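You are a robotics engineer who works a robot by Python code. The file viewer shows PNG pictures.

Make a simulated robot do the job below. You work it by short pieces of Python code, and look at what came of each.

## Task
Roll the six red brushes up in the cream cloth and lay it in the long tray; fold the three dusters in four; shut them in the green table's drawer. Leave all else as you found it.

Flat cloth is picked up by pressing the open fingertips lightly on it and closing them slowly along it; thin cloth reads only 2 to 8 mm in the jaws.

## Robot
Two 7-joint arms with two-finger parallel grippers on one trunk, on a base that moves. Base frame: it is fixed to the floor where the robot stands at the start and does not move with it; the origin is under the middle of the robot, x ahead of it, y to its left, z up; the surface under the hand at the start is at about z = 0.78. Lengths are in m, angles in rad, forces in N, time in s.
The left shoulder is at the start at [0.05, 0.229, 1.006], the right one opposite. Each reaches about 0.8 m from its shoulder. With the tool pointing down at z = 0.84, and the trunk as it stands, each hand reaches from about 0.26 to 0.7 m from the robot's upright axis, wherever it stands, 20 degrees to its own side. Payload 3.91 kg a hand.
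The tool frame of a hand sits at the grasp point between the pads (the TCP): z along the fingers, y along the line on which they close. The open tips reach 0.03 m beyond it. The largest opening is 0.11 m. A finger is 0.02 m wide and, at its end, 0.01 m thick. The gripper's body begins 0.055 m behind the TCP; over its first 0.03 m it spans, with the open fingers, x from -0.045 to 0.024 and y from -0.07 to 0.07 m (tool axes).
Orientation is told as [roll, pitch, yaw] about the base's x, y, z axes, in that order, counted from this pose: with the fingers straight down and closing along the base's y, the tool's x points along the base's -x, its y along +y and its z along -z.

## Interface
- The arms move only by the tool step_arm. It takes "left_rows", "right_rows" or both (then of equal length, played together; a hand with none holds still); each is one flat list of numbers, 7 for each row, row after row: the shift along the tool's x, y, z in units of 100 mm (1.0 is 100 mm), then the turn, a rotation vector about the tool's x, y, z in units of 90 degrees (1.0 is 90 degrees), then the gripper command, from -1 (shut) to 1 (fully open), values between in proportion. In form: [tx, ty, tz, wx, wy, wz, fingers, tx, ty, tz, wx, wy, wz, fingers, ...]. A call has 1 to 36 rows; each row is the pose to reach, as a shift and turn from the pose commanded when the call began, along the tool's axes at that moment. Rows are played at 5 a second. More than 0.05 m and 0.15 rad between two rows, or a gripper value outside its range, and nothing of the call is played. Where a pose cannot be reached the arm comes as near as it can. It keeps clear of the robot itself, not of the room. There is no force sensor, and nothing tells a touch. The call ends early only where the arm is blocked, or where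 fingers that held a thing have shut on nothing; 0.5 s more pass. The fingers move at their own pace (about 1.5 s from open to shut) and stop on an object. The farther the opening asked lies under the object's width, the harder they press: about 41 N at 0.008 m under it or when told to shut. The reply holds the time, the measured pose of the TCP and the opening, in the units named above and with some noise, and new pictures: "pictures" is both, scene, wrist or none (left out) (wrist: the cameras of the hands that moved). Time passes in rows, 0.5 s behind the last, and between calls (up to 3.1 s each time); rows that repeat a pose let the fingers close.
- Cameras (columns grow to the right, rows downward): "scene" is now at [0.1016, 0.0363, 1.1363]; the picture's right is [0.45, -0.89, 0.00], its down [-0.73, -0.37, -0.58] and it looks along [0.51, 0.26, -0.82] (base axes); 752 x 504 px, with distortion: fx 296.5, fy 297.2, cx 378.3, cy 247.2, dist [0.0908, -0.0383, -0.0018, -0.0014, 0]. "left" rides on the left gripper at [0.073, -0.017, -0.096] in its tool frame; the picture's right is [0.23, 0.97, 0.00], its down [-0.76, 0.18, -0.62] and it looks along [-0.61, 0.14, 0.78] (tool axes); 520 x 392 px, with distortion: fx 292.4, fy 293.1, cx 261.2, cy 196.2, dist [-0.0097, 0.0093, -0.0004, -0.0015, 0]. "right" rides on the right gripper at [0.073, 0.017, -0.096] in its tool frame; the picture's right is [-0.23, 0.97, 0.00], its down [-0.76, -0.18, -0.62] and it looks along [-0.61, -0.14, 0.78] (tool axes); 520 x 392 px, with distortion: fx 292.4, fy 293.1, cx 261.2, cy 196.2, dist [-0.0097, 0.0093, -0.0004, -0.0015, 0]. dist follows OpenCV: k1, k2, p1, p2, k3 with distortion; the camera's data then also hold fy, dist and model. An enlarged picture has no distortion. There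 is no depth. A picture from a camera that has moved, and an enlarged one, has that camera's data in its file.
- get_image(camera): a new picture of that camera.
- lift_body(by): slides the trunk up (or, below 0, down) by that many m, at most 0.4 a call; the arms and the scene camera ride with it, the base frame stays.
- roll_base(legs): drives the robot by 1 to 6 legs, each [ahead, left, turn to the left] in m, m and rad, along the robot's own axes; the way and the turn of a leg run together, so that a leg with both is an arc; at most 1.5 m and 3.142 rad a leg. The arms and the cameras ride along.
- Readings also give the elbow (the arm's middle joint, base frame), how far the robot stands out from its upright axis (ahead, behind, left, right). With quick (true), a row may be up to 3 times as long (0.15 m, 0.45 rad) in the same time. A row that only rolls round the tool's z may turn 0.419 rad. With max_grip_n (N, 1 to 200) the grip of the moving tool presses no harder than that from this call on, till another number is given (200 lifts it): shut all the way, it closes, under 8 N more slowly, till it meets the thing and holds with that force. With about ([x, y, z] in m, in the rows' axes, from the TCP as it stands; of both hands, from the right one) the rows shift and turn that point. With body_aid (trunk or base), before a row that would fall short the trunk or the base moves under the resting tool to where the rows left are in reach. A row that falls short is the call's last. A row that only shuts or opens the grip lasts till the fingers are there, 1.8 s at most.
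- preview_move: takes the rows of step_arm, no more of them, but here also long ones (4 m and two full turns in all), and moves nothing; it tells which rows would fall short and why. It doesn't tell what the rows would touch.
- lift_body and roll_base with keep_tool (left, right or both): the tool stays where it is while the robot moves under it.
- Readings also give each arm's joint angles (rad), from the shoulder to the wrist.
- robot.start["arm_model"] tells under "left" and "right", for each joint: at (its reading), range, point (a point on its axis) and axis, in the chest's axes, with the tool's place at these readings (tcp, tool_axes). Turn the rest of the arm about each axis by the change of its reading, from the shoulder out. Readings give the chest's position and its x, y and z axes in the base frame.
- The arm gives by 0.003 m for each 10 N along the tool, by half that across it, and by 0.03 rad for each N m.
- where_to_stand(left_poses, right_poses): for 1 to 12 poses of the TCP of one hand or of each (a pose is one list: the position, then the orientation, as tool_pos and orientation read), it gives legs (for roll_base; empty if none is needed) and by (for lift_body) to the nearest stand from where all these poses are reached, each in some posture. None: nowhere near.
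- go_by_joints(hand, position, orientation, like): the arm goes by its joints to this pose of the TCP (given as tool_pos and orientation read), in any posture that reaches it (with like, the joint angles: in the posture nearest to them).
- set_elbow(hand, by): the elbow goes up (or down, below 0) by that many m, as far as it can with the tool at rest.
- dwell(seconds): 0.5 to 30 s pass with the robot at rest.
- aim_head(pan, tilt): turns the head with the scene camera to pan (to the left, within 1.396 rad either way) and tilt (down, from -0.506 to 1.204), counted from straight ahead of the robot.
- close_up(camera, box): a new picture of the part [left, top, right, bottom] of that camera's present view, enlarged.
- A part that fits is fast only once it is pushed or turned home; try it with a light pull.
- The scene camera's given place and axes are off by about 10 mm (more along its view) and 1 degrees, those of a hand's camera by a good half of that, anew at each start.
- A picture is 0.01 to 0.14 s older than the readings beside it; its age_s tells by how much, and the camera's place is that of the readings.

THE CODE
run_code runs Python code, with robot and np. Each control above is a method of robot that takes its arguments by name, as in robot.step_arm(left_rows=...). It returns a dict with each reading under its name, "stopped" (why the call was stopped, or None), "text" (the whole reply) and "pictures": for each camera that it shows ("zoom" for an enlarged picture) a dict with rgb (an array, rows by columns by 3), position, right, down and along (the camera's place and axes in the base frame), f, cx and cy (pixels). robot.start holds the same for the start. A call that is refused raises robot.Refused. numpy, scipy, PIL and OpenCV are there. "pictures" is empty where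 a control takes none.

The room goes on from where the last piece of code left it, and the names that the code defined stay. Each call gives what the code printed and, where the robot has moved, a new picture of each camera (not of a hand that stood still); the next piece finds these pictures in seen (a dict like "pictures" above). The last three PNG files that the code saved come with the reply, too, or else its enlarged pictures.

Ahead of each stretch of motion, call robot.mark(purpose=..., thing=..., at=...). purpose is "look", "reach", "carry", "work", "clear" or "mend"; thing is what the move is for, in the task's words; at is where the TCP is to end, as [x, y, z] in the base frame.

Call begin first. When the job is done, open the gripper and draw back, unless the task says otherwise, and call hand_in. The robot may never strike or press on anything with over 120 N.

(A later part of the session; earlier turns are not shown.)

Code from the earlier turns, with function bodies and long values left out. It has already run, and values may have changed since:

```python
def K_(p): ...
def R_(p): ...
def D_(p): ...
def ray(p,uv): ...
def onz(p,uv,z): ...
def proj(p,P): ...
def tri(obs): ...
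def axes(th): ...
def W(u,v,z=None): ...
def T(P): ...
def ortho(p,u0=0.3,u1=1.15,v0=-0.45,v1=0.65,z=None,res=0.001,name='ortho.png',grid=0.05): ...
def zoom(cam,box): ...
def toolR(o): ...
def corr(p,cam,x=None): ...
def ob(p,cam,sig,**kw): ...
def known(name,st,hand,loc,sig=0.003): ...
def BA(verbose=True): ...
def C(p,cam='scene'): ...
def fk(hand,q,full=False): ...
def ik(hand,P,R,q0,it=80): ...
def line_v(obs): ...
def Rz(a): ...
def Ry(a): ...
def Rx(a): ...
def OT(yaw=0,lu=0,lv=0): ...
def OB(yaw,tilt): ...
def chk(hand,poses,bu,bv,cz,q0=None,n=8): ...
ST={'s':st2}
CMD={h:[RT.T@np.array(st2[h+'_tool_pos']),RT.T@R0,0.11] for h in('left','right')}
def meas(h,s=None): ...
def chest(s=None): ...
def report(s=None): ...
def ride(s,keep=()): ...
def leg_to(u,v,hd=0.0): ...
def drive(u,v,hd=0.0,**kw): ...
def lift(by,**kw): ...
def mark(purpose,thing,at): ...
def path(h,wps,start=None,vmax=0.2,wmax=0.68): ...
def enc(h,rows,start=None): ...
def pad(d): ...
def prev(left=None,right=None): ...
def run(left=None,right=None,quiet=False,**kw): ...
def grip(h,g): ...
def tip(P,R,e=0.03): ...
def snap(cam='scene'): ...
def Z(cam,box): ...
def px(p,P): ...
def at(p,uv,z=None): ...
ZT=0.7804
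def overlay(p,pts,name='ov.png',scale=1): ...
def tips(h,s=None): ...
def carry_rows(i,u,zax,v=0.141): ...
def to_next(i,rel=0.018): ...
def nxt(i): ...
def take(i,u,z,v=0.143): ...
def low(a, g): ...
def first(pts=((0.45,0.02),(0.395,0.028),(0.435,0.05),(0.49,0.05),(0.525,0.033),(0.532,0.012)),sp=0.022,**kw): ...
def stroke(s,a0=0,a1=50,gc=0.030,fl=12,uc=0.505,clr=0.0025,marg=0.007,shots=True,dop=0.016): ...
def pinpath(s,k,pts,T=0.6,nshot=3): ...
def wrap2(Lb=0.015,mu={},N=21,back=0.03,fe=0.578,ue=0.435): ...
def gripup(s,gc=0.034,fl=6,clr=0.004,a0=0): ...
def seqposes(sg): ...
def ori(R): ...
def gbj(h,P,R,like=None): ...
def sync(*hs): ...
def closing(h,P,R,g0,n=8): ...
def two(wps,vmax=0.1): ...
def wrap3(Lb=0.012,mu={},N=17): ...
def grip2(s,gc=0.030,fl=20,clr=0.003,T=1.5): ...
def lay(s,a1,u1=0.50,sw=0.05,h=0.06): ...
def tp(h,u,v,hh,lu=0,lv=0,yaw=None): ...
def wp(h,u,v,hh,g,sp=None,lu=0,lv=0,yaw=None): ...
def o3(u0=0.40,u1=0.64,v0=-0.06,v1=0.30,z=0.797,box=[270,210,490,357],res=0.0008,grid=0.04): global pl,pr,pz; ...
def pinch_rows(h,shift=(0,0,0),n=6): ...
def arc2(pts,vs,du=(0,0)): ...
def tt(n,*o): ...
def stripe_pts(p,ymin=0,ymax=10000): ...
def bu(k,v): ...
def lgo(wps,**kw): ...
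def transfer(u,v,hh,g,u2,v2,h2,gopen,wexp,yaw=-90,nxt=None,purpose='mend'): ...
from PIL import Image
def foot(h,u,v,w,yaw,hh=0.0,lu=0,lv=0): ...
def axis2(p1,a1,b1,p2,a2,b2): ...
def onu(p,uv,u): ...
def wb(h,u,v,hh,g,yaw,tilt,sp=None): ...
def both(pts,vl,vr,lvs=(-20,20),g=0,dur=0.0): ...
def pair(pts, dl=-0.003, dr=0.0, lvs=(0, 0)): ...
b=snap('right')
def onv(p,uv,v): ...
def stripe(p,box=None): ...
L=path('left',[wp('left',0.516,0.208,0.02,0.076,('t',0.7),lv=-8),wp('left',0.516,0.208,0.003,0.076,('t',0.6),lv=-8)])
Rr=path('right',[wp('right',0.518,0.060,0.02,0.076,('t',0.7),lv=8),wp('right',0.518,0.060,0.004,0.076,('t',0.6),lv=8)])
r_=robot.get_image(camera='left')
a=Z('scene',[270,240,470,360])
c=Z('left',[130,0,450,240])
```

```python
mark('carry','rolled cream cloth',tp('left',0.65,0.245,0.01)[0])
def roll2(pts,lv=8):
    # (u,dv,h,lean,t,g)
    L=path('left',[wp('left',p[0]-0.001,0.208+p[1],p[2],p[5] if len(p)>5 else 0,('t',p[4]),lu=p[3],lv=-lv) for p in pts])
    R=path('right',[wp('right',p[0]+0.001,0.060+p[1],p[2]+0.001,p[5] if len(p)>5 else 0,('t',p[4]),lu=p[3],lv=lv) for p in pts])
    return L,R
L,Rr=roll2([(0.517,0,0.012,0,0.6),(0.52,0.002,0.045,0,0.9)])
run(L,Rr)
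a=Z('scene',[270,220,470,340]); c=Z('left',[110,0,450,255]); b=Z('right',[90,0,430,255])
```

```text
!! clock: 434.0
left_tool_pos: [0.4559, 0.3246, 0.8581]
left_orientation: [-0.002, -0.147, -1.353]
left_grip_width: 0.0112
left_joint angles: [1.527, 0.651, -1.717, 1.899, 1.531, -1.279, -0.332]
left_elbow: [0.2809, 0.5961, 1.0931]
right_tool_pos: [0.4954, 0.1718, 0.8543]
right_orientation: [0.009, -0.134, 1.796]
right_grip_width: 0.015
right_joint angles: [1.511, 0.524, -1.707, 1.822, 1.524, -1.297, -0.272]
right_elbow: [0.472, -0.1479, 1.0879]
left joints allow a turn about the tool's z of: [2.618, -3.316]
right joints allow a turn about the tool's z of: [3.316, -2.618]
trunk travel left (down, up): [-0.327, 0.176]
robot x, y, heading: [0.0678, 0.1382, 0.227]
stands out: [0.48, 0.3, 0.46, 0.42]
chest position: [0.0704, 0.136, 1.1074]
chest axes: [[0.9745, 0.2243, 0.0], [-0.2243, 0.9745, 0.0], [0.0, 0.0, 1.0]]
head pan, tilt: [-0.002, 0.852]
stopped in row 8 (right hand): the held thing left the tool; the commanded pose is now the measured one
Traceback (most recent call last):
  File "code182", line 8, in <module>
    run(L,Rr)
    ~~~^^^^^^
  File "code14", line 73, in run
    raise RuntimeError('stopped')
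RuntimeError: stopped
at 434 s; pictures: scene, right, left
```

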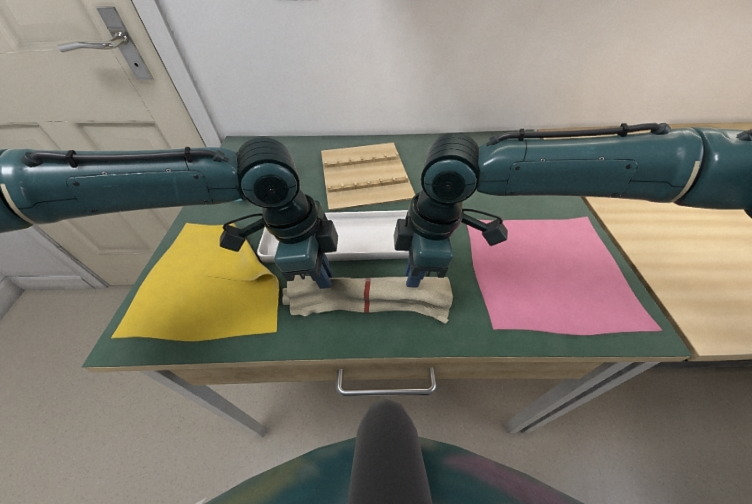

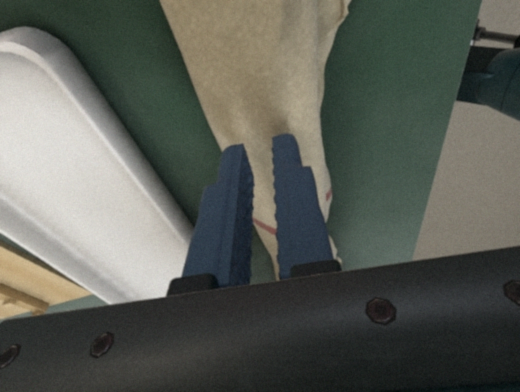

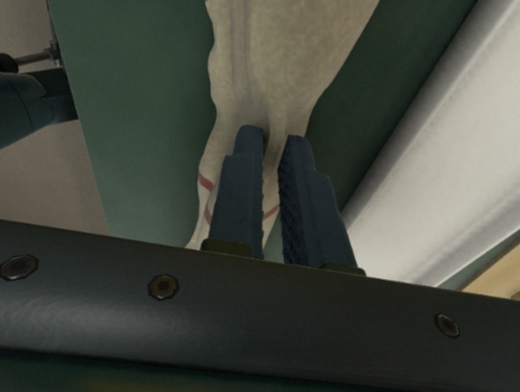

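```python
a=Z('scene',[270,240,470,360]); c=Z('left',[130,0,450,255]); b=Z('right',[110,0,430,255])
```

```text
at 435 s; pictures: 570_zoom.png, 571_zoom.png, 572_zoom.png
```

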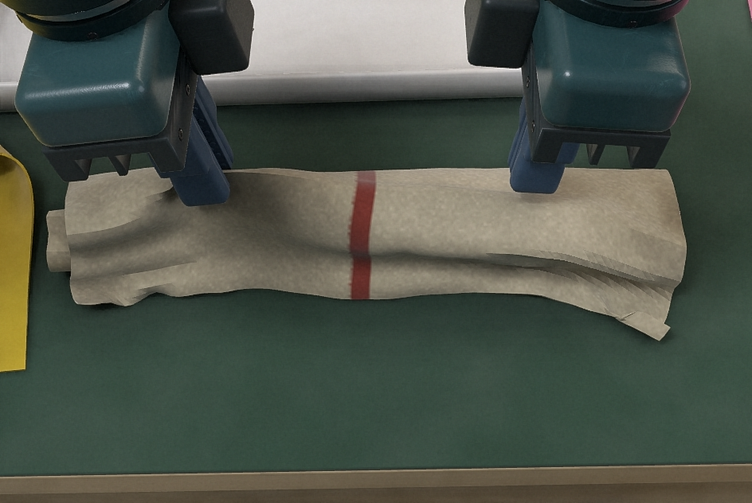

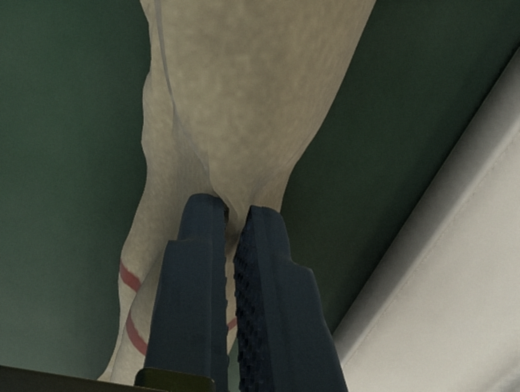

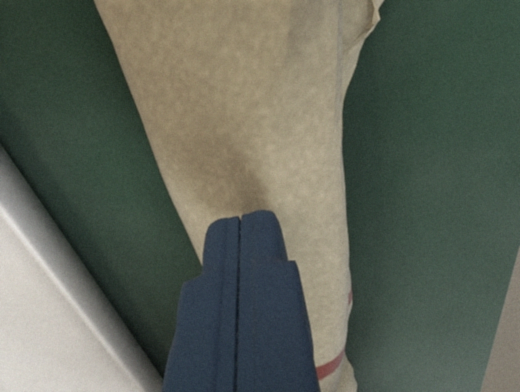

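```python
CMD['left'][2]=0.0; CMD['right'][2]=0.0
mark('mend','rolled cream cloth',tp('left',0.51,0.275,0.03)[0])
L=path('left',[wp('left',0.517,0.21,0.045,0.03,('t',0.6),lv=-8),wp('left',0.51,0.25,0.06,0.04,('t',0.6),lv=-20),wp('left',0.50,0.30,0.055,0.07,('t',0.7),lv=-35)])
Rr=path('right',[wp('right',0.519,0.06,0.045,0.03,('t',0.6),lv=8),wp('right',0.51,0.025,0.06,0.04,('t',0.6),lv=20),wp('right',0.50,-0.02,0.055,0.07,('t',0.7),lv=35)])
if prev(L,Rr): run(L,Rr,max_grip_n=30)
a=Z('scene',[270,240,470,360]); c=Z('left',[190,40,390,190]); b=Z('right',[130,40,330,190])
```

```text
10 rows: every row is in reach
left tcp [0.5003 0.3175 0.8623] tip [0.5003 0.3003 0.8377] err mm [ 0.3  0.3 -0.2] deg [0.1 0.  0. ] w 0.0704 q [ 1.32  1.18 -1.56  1.97  1.88 -0.99 -0.96]
right tcp [ 0.4995 -0.0363  0.8586] tip [ 0.4996 -0.0191  0.834 ] err mm [-0.5  1.  -0.4] deg [-0.2 -0.2 -0.1] w 0.07 q [ 1.29  1.07 -1.55  2.    1.77 -0.95 -0.78]
chest [0.0991 0.1167 1.1074] t 438.1
at 438 s; pictures: scene, right, left, 575_zoom.png, 576_zoom.png, 577_zoom.png
```

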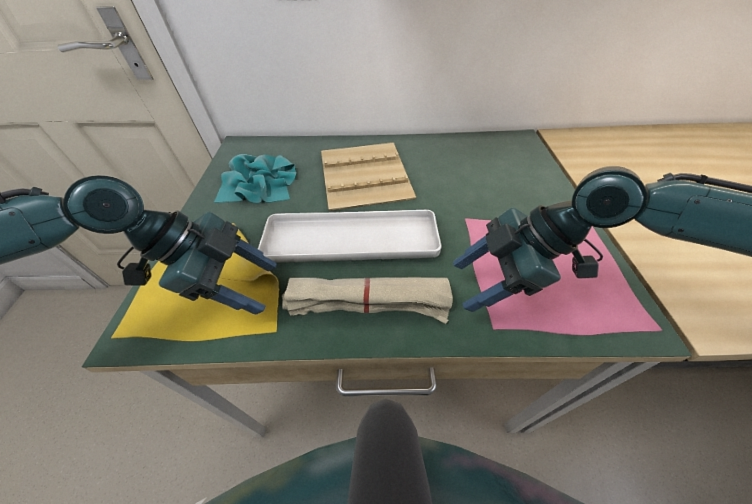

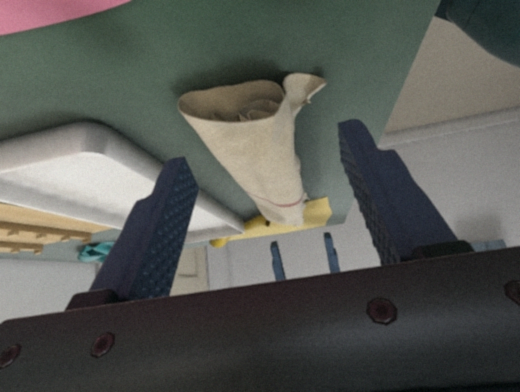

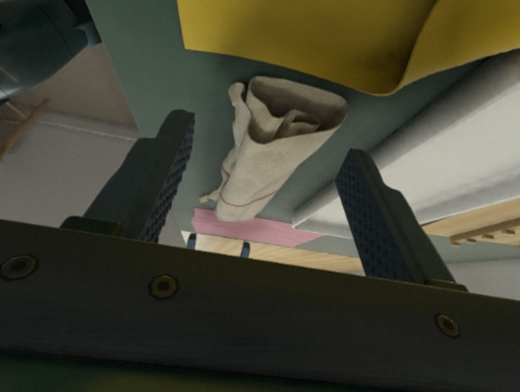

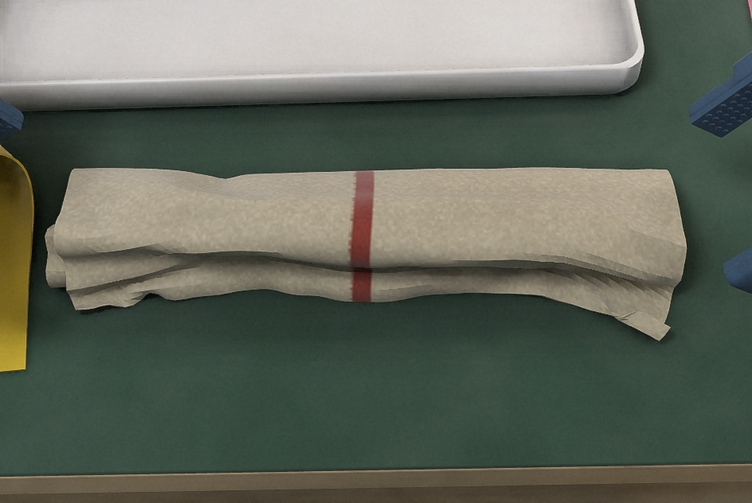

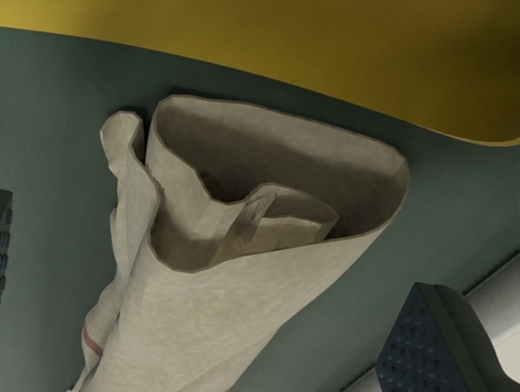

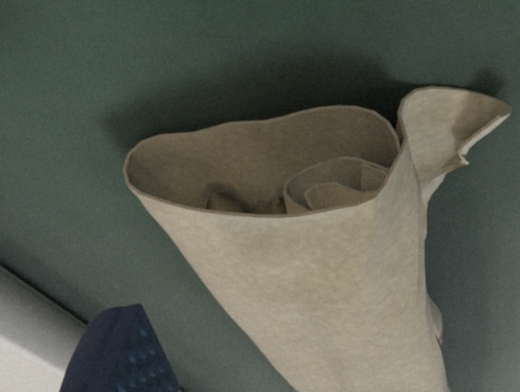

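```python
cl=[(165,96),(250,103),(350,130),(398,153),(408,180),(385,225),(300,248),(240,256),(185,272),(152,245),(160,198),(135,145),(125,112),(102,130)]
ci=[(152,125),(163,145),(195,175),(210,200),(240,200),(262,184),(300,190),(337,212),(325,238)]
print('L outer',[onv(c,p,0.277)[[0,2]].round(3).tolist() for p in cl])
print('L inner',[onv(c,p,0.281)[[0,2]].round(3).tolist() for p in ci])
br=[(398,135),(375,108),(330,105),(200,130),(140,142),(124,172),(160,203),(260,216),(372,198),(402,140),(405,95),(450,87),(510,108),(463,160)]
bi=[(388,168),(350,156),(305,168),(285,190),(295,212)]
print('R outer',[onv(b,p,-0.006)[[0,2]].round(3).tolist() for p in br])
print('R inner',[onv(b,p,0.003)[[0,2]].round(3).tolist() for p in bi])
print('R heads',[onv(b,p,0.02)[[0,2]].round(3).tolist() for p in ((212,188),(240,205),(275,200))])
c1=Z('left',[235,65,355,155]); b1=Z('right',[170,60,290,150])
def gam(im,g=0.6): return (255*(im/255.)**g).astype(np.uint8)
Image.fromarray(np.hstack([gam(c1['rgb'][::-1,::-1]),gam(b1['rgb'][::-1,::-1])])).resize((1560,588),Image.LANCZOS).save('/tmp/ends.png')
```

```text
L outer [[0.49, 0.006], [0.51, 0.003], [0.534, 0.003], [0.547, 0.006], [0.55, 0.013], [0.545, 0.026], [0.525, 0.037], [0.512, 0.042], [0.501, 0.049], [0.493, 0.044], [0.493, 0.032], [0.485, 0.021], [0.482, 0.013], [0.478, 0.019]]
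L inner [[0.488, 0.018], [0.491, 0.022], [0.499, 0.028], [0.503, 0.033], [0.51, 0.031], [0.514, 0.026], [0.523, 0.025], [0.532, 0.028], [0.529, 0.035]]
R outer [[0.481, 0.011], [0.485, 0.003], [0.495, -0.001], [0.526, -0.002], [0.541, -0.003], [0.545, 0.004], [0.537, 0.015], [0.514, 0.023], [0.489, 0.025], [0.481, 0.013], [0.478, 0.002], [0.469, 0.002], [0.457, 0.011], [0.469, 0.021]]
R inner [[0.485, 0.013], [0.493, 0.007], [0.504, 0.008], [0.51, 0.012], [0.508, 0.019]]
R heads [[0.533, -0.005], [0.525, 0.002], [0.516, 0.003]]
at 438 s; pictures: ends.png
```

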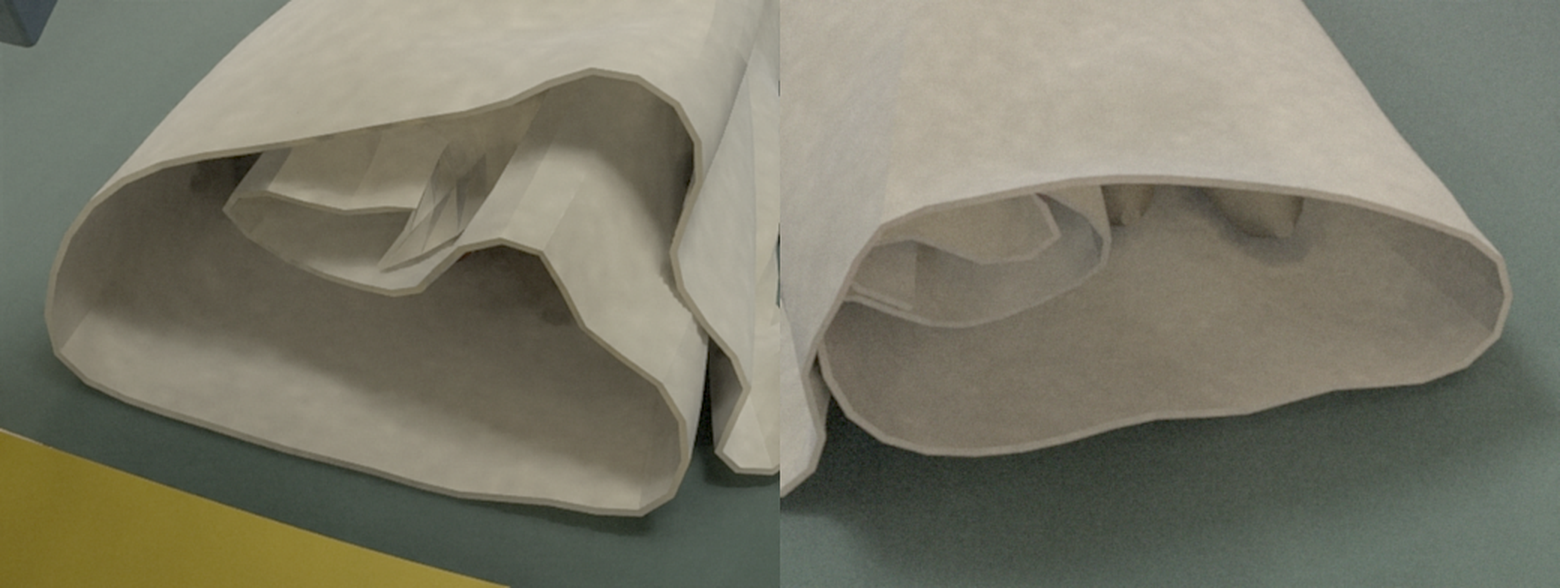

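```python
a1=Z('scene',[275,270,335,325]); a2=Z('scene',[405,270,465,330])
Image.fromarray(np.hstack([a1['rgb'],a2['rgb']])).save('/tmp/se.png'); print(a1['rgb'].shape,a2['rgb'].shape)
tt('L top',(c,(170,266)),(a,(53,238)))
tt('L near',(c,(160,198)),(a,(62,268)))
tt('L far',(c,(408,180)),(a,(72,168)))
tt('L tail',(c,(102,130)),(a,(75,308)))
tt('R tail',(b,(510,108)),(a,(662,340)))
tt('R shoulder',(b,(372,198)),(a,(684,270)))
tt('R far',(b,(124,172)),(a,(668,170)))
```

```text
(503, 752, 3) (503, 752, 3)
L top [0.4954 0.2759] h 0.0461 res 2.3
L near [0.4905 0.2749] h 0.0296 res 2.7
L far [0.5474 0.2842] h 0.0191 res 1.3
L tail [0.4768 0.2707] h 0.0141 res 0.8
R tail [0.4579 0.008 ] h 0.0025 res 2.9
R shoulder [ 0.4876 -0.0018] h 0.0212 res 2.1
R far [ 0.5464 -0.0074] h 0.0068 res 2.6
at 438 s; pictures: se.png
```

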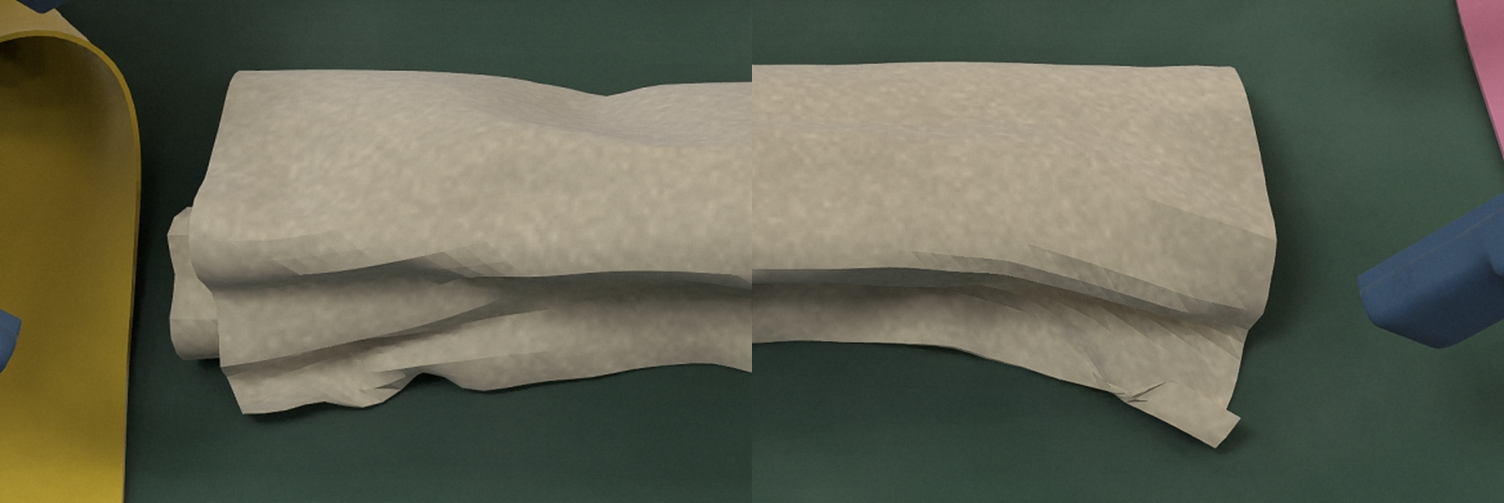

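```python
mark('mend','cream cloth',tp('left',0.474,0.26,0.0)[0])
L=path('left',[wp('left',0.475,0.28,0.05,0.04,('t',0.6),lu=6,lv=-18),wp('left',0.463,0.262,0.035,0.022,('t',0.6),lu=12,lv=-5)])
Rr=path('right',[wp('right',0.475,0.0,0.05,0.04,('t',0.6),lu=4,lv=18),wp('right',0.461,0.012,0.035,0.026,('t',0.6),lu=6,lv=5)])
if prev(L,Rr): run(L,Rr)
c=Z('left',[180,50,380,200]); b=Z('right',[140,50,340,200])
Image.fromarray(np.hstack([c['rgb'],b['rgb']])).resize((1560,588),Image.LANCZOS).save('/tmp/ends.png')
```

```text
6 rows: every row is in reach
left tcp [0.4569 0.265  0.8478] tip [0.4633 0.2624 0.8186] err mm [0.1 0.4 0.7] deg [-0.1 -0.4  0.1] w 0.0231 q [ 1.45  0.88 -1.74  2.3   1.13 -1.32 -0.08]
right tcp [0.4573 0.0103 0.8442] tip [0.4605 0.0128 0.8145] err mm [-0.6  0.9  0.1] deg [-0.2 -0.2 -0.1] w 0.0279 q [ 1.47  0.71 -1.74  2.19  1.27 -1.34 -0.05]
chest [0.0989 0.1167 1.1076] t 439.8
at 440 s; pictures: scene, right, left, ends.png
```

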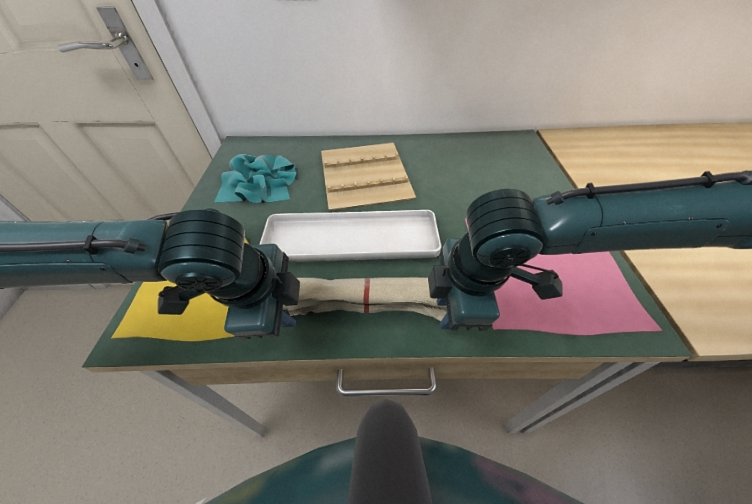

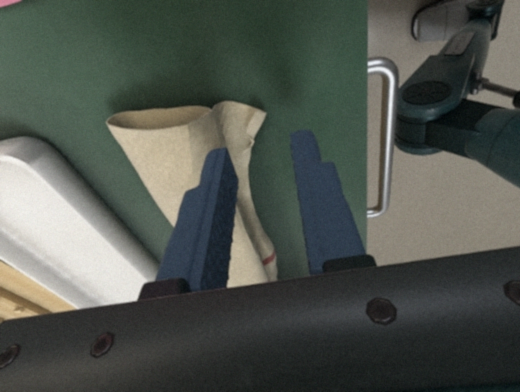

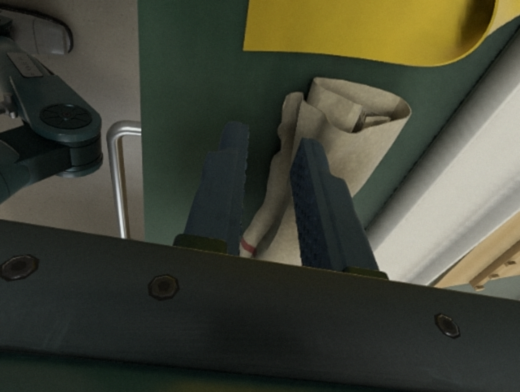

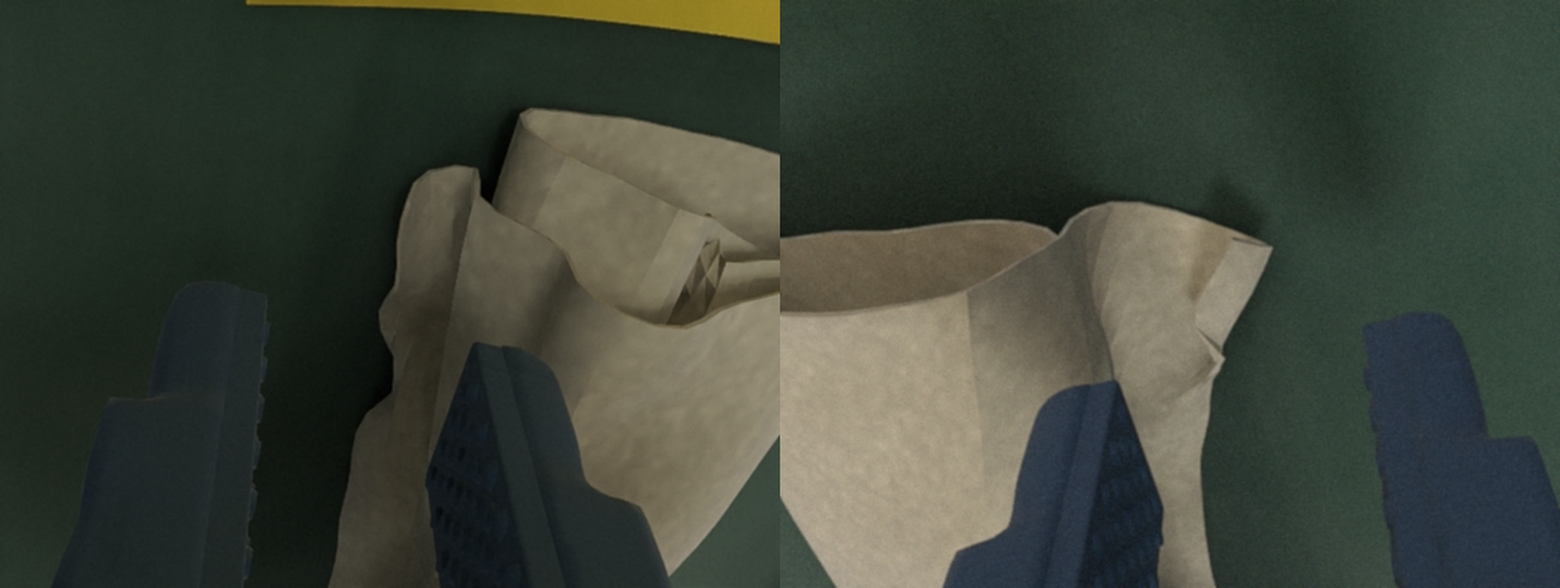

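```python
for h in (0.004,0.012):
    print('L',h,[at(c,p,ZT+h+0.0025)[:2] for p in ((275,127),(253,213),(310,143),(295,230),(347,77),(330,133))])
    print('R',h,[at(b,p,ZT+h-0.001)[:2] for p in ((328,165),(295,239),(210,173),(222,250),(185,157))])
print('tips L',at(c,(178,197),0.8186-0.002),at(c,(317,230),0.8186+0.002),'R',at(b,(222,255),0.8145+0.0015),at(b,(390,217),0.8145-0.0015))
```

```text
L 0.004 [array([0.4784, 0.2687]), array([0.48  , 0.2476]), array([0.4873, 0.2664]), array([0.4916, 0.2445]), array([0.4899, 0.2815]), array([0.4909, 0.2693])]
R 0.004 [array([0.4566, 0.007 ]), array([0.4682, 0.0236]), array([0.482, 0.004]), array([0.4859, 0.0235]), array([ 0.4861, -0.0006])]
L 0.012 [array([0.4751, 0.2724]), array([0.4765, 0.2525]), array([0.4835, 0.2702]), array([0.4875, 0.2495]), array([0.4859, 0.2845]), array([0.4869, 0.273 ])]
R 0.012 [array([0.4549, 0.0028]), array([0.4659, 0.0185]), array([ 0.479, -0.   ]), array([0.4827, 0.0184]), array([ 0.4828, -0.0044])]
tips L [0.4529 0.2671 0.8166] [0.4786 0.2663 0.8206] R [0.473  0.0039 0.816 ] [0.4421 0.0034 0.813 ]
at 440 s; pictures: none, as the robot has not moved
```

```python
L=path('left',[wp('left',0.466,0.262,0.015,0.022,('t',0.5),lu=12,lv=-5),wp('left',0.470,0.262,0.0,0.022,('t',0.6),lu=8,lv=-3)])
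Rr=path('right',[wp('right',0.464,0.013,0.015,0.026,('t',0.5),lu=6,lv=5),wp('right',0.4665,0.014,-0.001,0.026,('t',0.6),lu=3,lv=3)])
run(L,Rr,quiet=True); print(meas('left')[0]-CMD['left'][0],meas('right')[0]-CMD['right'][0])
run(pinch_rows('left',(0.008,0,0),4),pinch_rows('right',(0.008,0,0),4),quiet=True); print(ST['s']['left_grip_width'],ST['s']['right_grip_width'])
L=path('left',[wp('left',0.468,0.262,0.02,0,('t',0.6),lu=8,lv=-3),wp('left',0.468,0.264,0.055,0,('t',0.7),lu=6)])
Rr=path('right',[wp('right',0.468,0.014,0.02,0,('t',0.6),lu=5,lv=3),wp('right',0.471,0.012,0.055,0,('t',0.7),lu=6)])
run(L,Rr)
a=Z('scene',[270,240,470,360]); c=Z('left',[180,20,420,200]); b=Z('right',[100,20,340,200])
```

```text
[-0.0014  0.0001  0.0023] [-0.0005  0.0005  0.0019]
0.0007 0.0017
left tcp [0.4644 0.2635 0.8679] tip [0.4675 0.2636 0.8381] err mm [-0.4 -0.5  0.2] deg [0.1 0.2 0. ] w 0.0014 q [ 1.53  0.8  -1.72  2.2   1.34 -1.43 -0.14]
right tcp [0.4674 0.0129 0.8644] tip [0.4706 0.0129 0.8346] err mm [-0.5  0.9  0.2] deg [-0.  -0.2 -0.2] w 0.0017 q [ 1.53  0.64 -1.72  2.14  1.34 -1.44 -0.04]
chest [0.0994 0.1165 1.1084] t 445.6
at 446 s; pictures: scene, right, left, 591_zoom.png, 592_zoom.png, 593_zoom.png
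```

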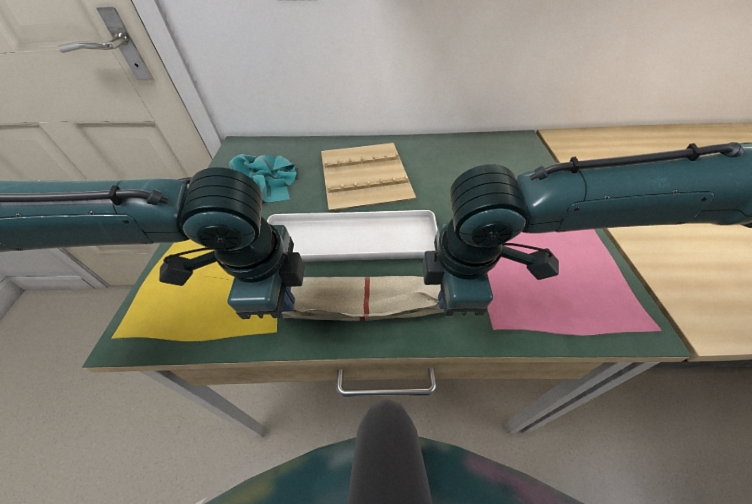

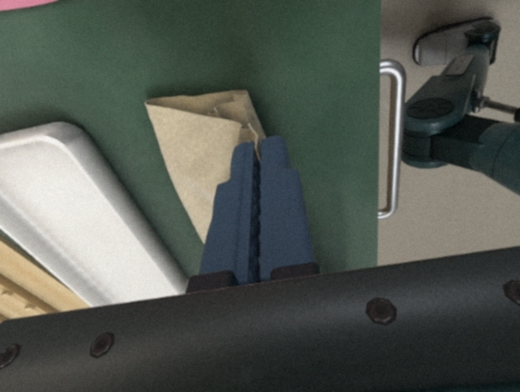

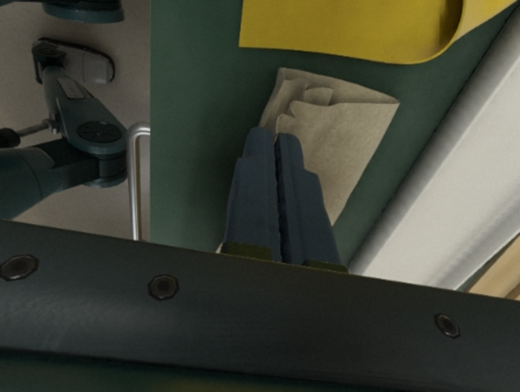

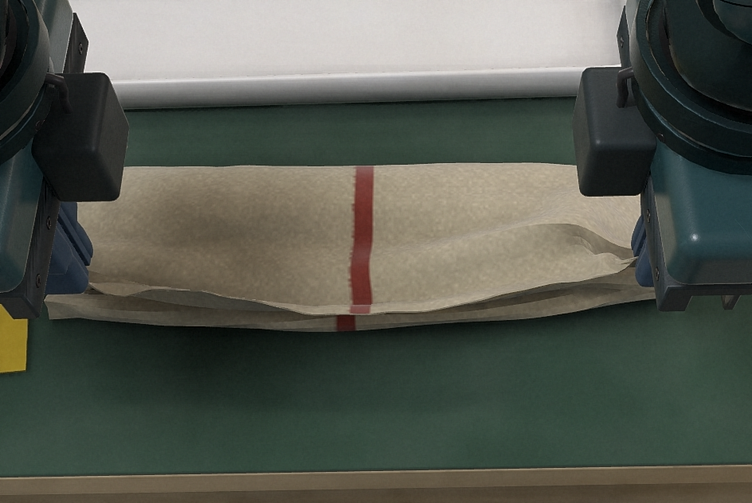

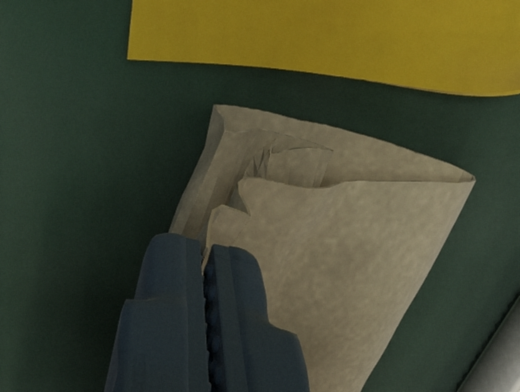

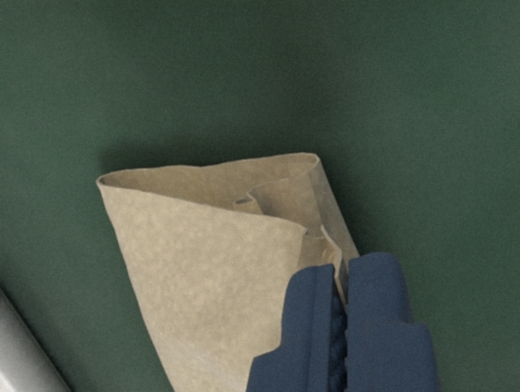

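```python
L,Rr=pair([(0.505,0.09,4,0.265,0.011,0.5),(0.56,0.103,2,0.267,0.013,0.6),(0.615,0.08,0,0.269,0.015,0.6),(0.645,0.04,0,0.271,0.017,0.5),(0.648,0.012,0,0.272,0.018,0.5)])
run(L,Rr,quiet=True); print(ST['s']['left_grip_width'],ST['s']['right_grip_width'])
L,Rr=pair([(0.651,0.012,0,0.272,0.018,0.5,0.018),(0.651,0.014,0,0.272,0.018,0.3,0.018),(0.648,0.05,0,0.272,0.018,0.5,0.02),(0.58,0.075,0,0.285,0.005,0.6,0.03),(0.51,0.06,0,0.29,-0.003,0.6,0.03)])
run(L,Rr)
a=Z('scene',[270,220,470,350]); c=Z('left',[150,60,390,240]); b=Z('right',[130,60,370,240])
```

```text
0.0014 0.0017
left tcp [0.5065 0.2899 0.8729] tip [0.5066 0.2898 0.8429] err mm [-0.5 -0.1  0. ] deg [-0.1 -0.1  0. ] w 0.0299 q [ 1.53  0.82 -1.67  2.    1.49 -1.46 -0.39]
right tcp [ 0.5092 -0.0021  0.8691] tip [ 0.5094 -0.002   0.8391] err mm [-0.8  0.9 -0.3] deg [ 0.1 -0.3 -0.2] w 0.0296 q [ 1.54  0.65 -1.69  1.94  1.49 -1.45 -0.27]
chest [0.0991 0.1166 1.1073] t 452.0
at 452 s; pictures: scene, right, left, 597_zoom.png, 598_zoom.png, 599_zoom.png
```

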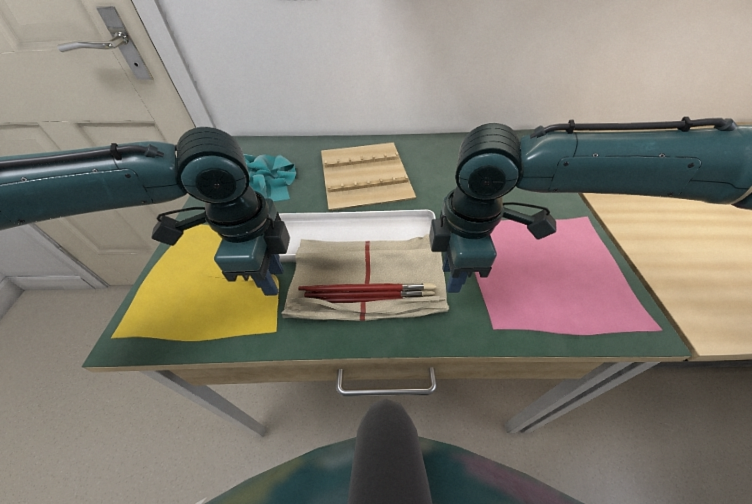

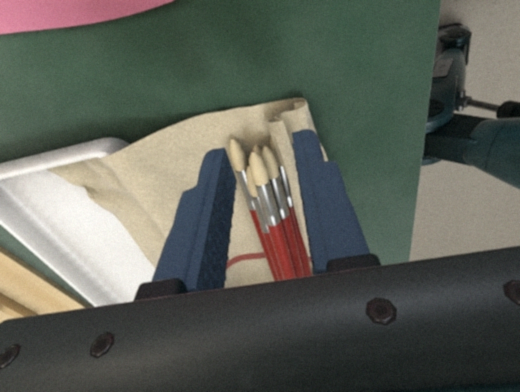

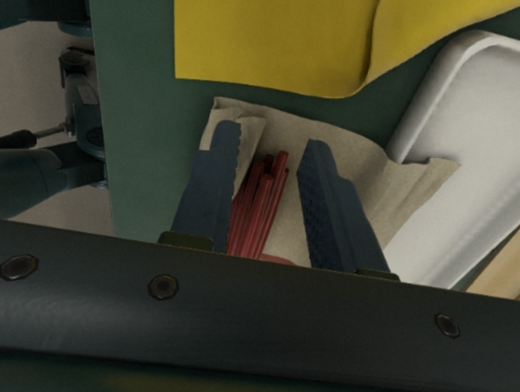

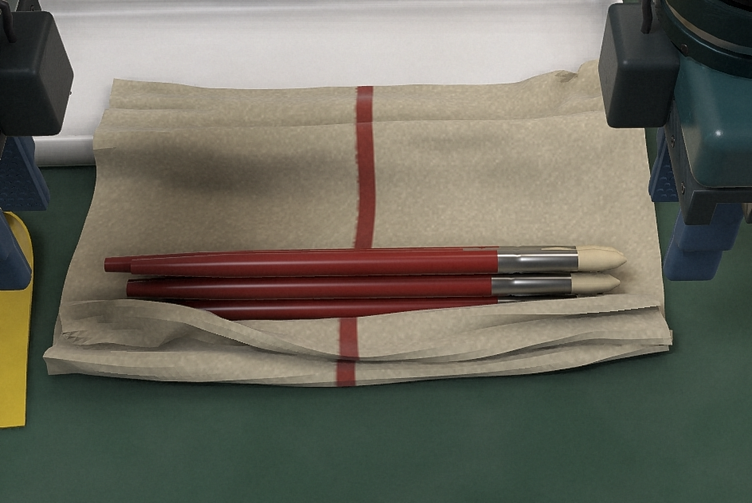

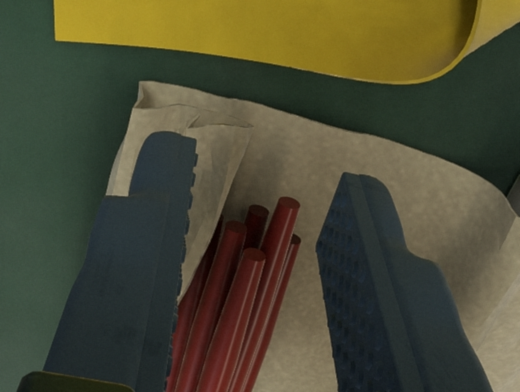

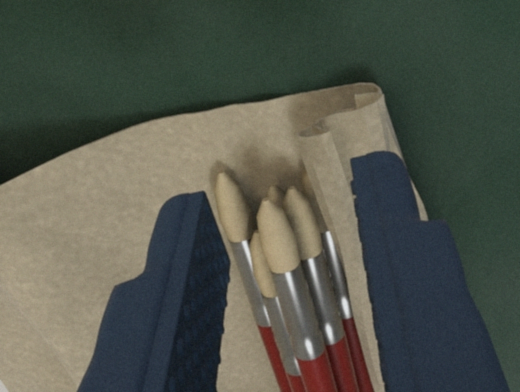

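```python
a1=Z('scene',[275,280,365,335]); a2=Z('scene',[365,280,455,335]); c1=Z('left',[195,85,275,165]); b1=Z('right',[255,85,325,145])
Image.fromarray(np.hstack([a1['rgb'],a2['rgb']])).save('/tmp/se.png'); Image.fromarray(np.hstack([gam(c1['rgb'],0.7),b1['rgb']])).resize((1560,588),Image.LANCZOS).save('/tmp/ends.png')
```

```text
at 452 s; pictures: se.png, ends.png
```

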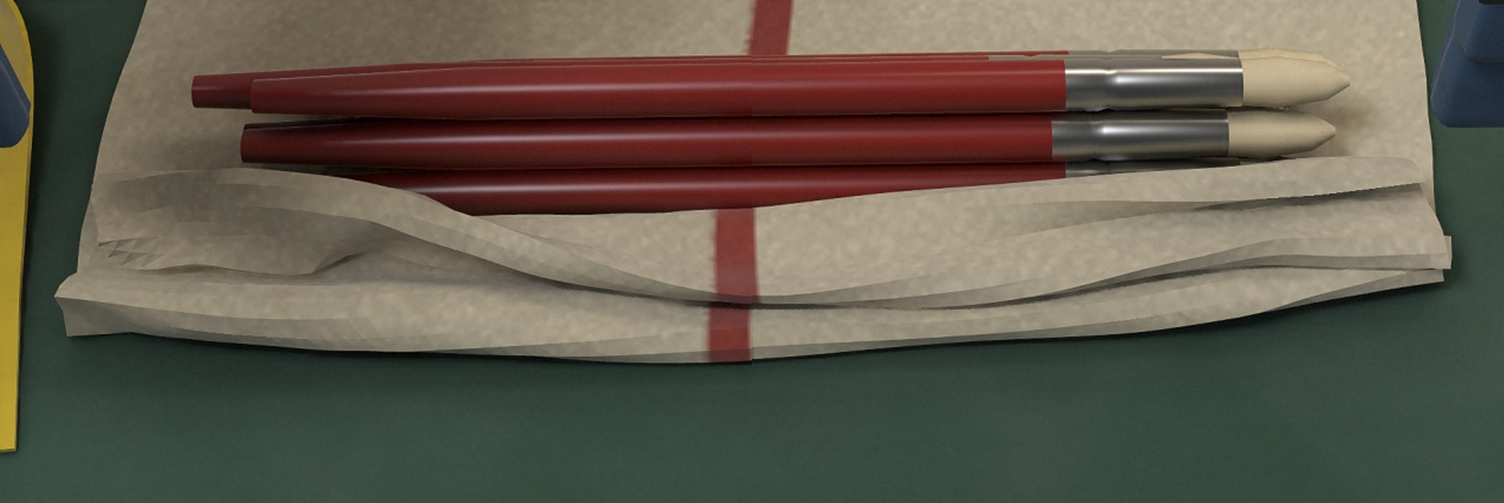

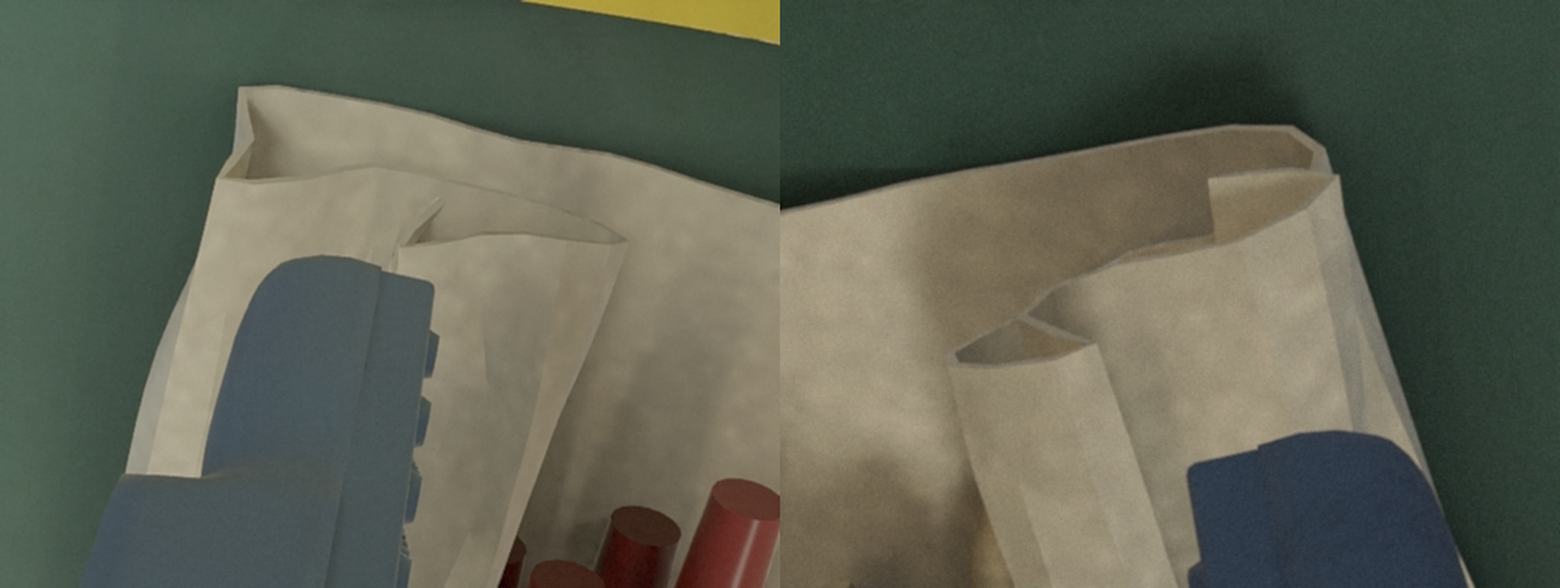

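```python
print(a1['rgb'].shape,c1['rgb'].shape,b1['rgb'].shape)
tt('L nearfold bottom',(c1,(160,60)),(a1,(68,335)))
tt('L nearfold top',(c1,(146,120)),(a1,(56,296)))
tt('L topfold',(c1,(418,161)),(a1,(92,186)))
tt('L free',(c1,(267,163)),(a1,(99,243)))
tt('tail long',(c,(289,203)),(a1,(194,91)))
tt('tail top',(c,(253,254)),(a1,(252,96)))
tt('tail near2',(c,(235,226)),(a1,(243,145)))
tt('R topfold',(b1,(115,238)),(a2,(662,159)))
tt('R free',(b1,(208,229)),(a2,(670,184)))
tt('R nearfold',(b1,(372,118)),(a2,(698,238)))
tt('head top',(b,(267,200)),(a2,(597,82)))
tt('head near2',(b,(293,187)),(a2,(583,130)))
print('head far',at(b,(222,174),ZT+0.006), 'tails far',at(c,(295,240),ZT+0.0095),at(c,(258,210),ZT+0.0095))
print('tips L',at(c,(196,139),0.8429),at(c,(344,174),0.8429),'R',at(b,(204,192),0.8391),at(b,(351,159),0.8391))
```

```text
(503, 752, 3) (392, 520, 3) (392, 520, 3)
L nearfold bottom [0.475  0.2831] h 0.0086 res 0.9
L nearfold top [0.4754 0.2817] h 0.0238 res 0.9
L topfold [0.5072 0.2818] h 0.0156 res 2.6
L free [0.4903 0.2773] h 0.0185 res 0.9
tail long [0.5239 0.2628] h 0.0224 res 0.8
tail top [0.5168 0.2479] h 0.0306 res 0.6
tail near2 [0.5106 0.2507] h 0.0217 res 0.6
R topfold [0.506  0.0048] h 0.0104 res 2.1
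R free [0.4973 0.0046] h 0.0141 res 2.6
R nearfold [ 0.4825 -0.0006] h 0.0145 res 5.0
head top [0.5186 0.0182] h 0.0206 res 2.3
head near2 [0.5116 0.0207] h 0.0123 res 2.8
head far [0.5305 0.0127 0.7864] tails far [0.5334 0.2421 0.7899] [0.5185 0.2504 0.7899]
tips L [0.4926 0.2945 0.8429] [0.5253 0.2941 0.8429] R [ 0.523  -0.0098  0.8391] [ 0.4901 -0.0102  0.8391]
at 452 s; pictures: none, as the robot has not moved
```

```python
mark('mend','cream cloth',tp('left',0.50,0.279,0.004)[0])
L=path('left',[wp('left',0.500,0.280,0.028,0.022,('t',0.7)),wp('left',0.500,0.279,0.004,0.022,('t',0.8))])
Rr=path('right',[wp('right',0.5035,0.004,0.028,0.024,('t',0.7)),wp('right',0.5035,0.005,0.004,0.024,('t',0.8))])
run(L,Rr,quiet=True); print(meas('left')[0]-CMD['left'][0],meas('right')[0]-CMD['right'][0])
run(pinch_rows('left',(-0.009,0,0.0005),4),pinch_rows('right',(-0.010,0,0.0005),4),quiet=True); print(ST['s']['left_grip_width'],ST['s']['right_grip_width'])
L=path('left',[wp('left',0.486,0.280,0.02,0,('t',0.5)),wp('left',0.488,0.281,0.04,0,('t',0.6))])
Rr=path('right',[wp('right',0.489,0.004,0.02,0,('t',0.5)),wp('right',0.491,0.003,0.04,0,('t',0.6))])
run(L,Rr)
a=Z('scene',[270,240,470,360]); c=Z('left',[180,50,380,200]); b=Z('right',[140,50,340,200])
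```

```text
[-0.0001  0.0004 -0.0003] [-0.0002  0.0008 -0.0005]
0.0017 0.0024
left tcp [0.4881 0.2813 0.853 ] tip [0.4882 0.2812 0.823 ] err mm [0.1 0.3 0.1] deg [-0.1 -0.1  0.1] w 0.0017 q [ 1.5   0.81 -1.7   2.05  1.44 -1.43 -0.32]
right tcp [0.4916 0.0038 0.8489] tip [0.4916 0.0039 0.8189] err mm [ 0.6  0.8 -0.5] deg [ 0.1 -0.1  0.1] w 0.0024 q [ 1.49  0.64 -1.7   1.98  1.44 -1.43 -0.22]
chest [0.0991 0.1166 1.1071] t 457.4
at 457 s; pictures: scene, right, left, 608_zoom.png, 609_zoom.png, 610_zoom.png
```

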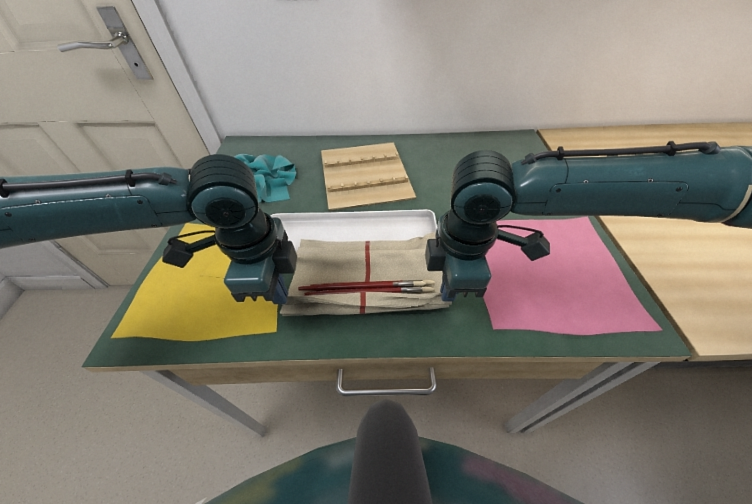

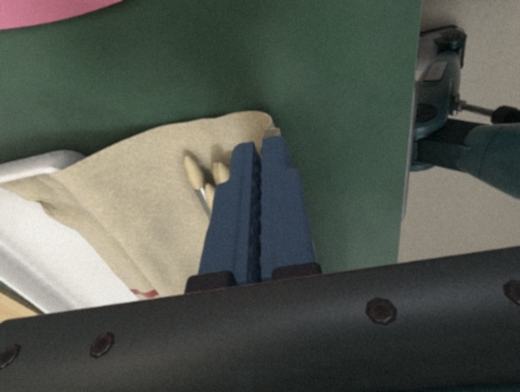

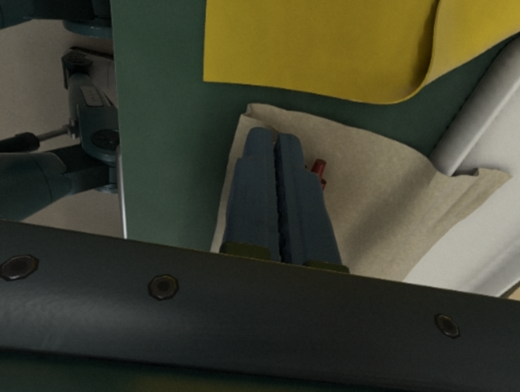

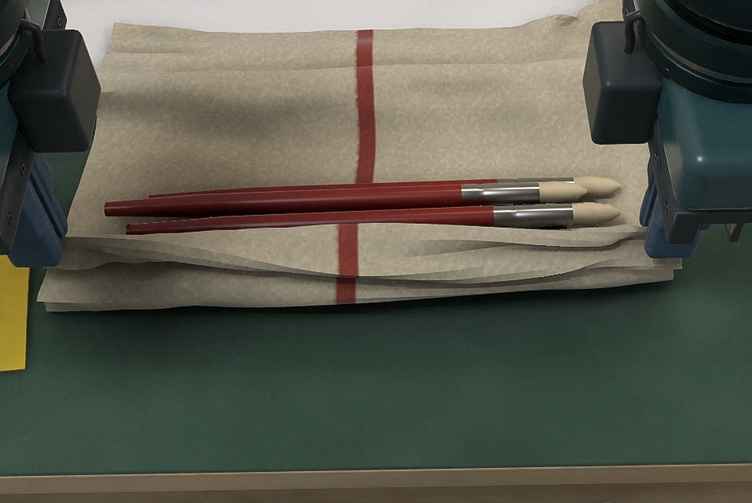

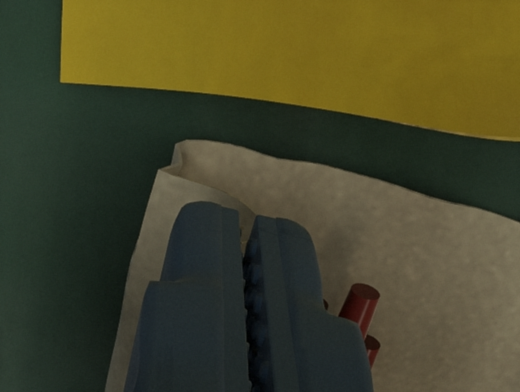

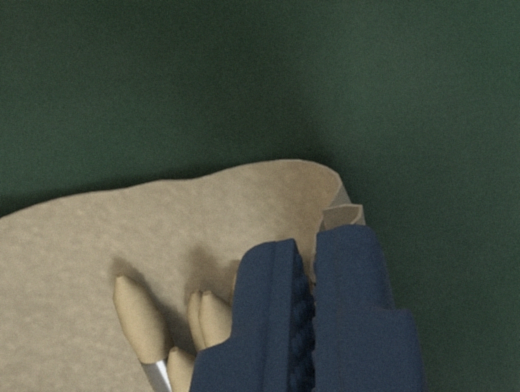

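```python
L,Rr=pair([(0.503,0.052,0,0.282,0.002,0.6),(0.527,0.047,-4,0.282,0.002,0.6),(0.548,0.031,-8,0.282,0.002,0.6)])
run(L,Rr)
a=Z('scene',[270,230,470,350]); c=Z('left',[150,60,400,250]); b=Z('right',[130,70,380,260])
```

```text
left tcp [0.5494 0.2817 0.844 ] tip [0.5453 0.2816 0.8143] err mm [ 0.2 -0.3  0.4] deg [ 0.  -0.2  0.1] w 0.0017 q [ 1.49  0.67 -1.7   1.68  1.61 -1.48 -0.56]
right tcp [0.5518 0.0026 0.8401] tip [0.5477 0.0026 0.8104] err mm [-0.3  0.6 -0. ] deg [ 0.  -0.1  0.2] w 0.0024 q [ 1.48  0.53 -1.69  1.61  1.6  -1.48 -0.49]
chest [0.099  0.1168 1.1064] t 459.7
at 460 s; pictures: scene, right, left, 613_zoom.png, 614_zoom.png, 615_zoom.png
```

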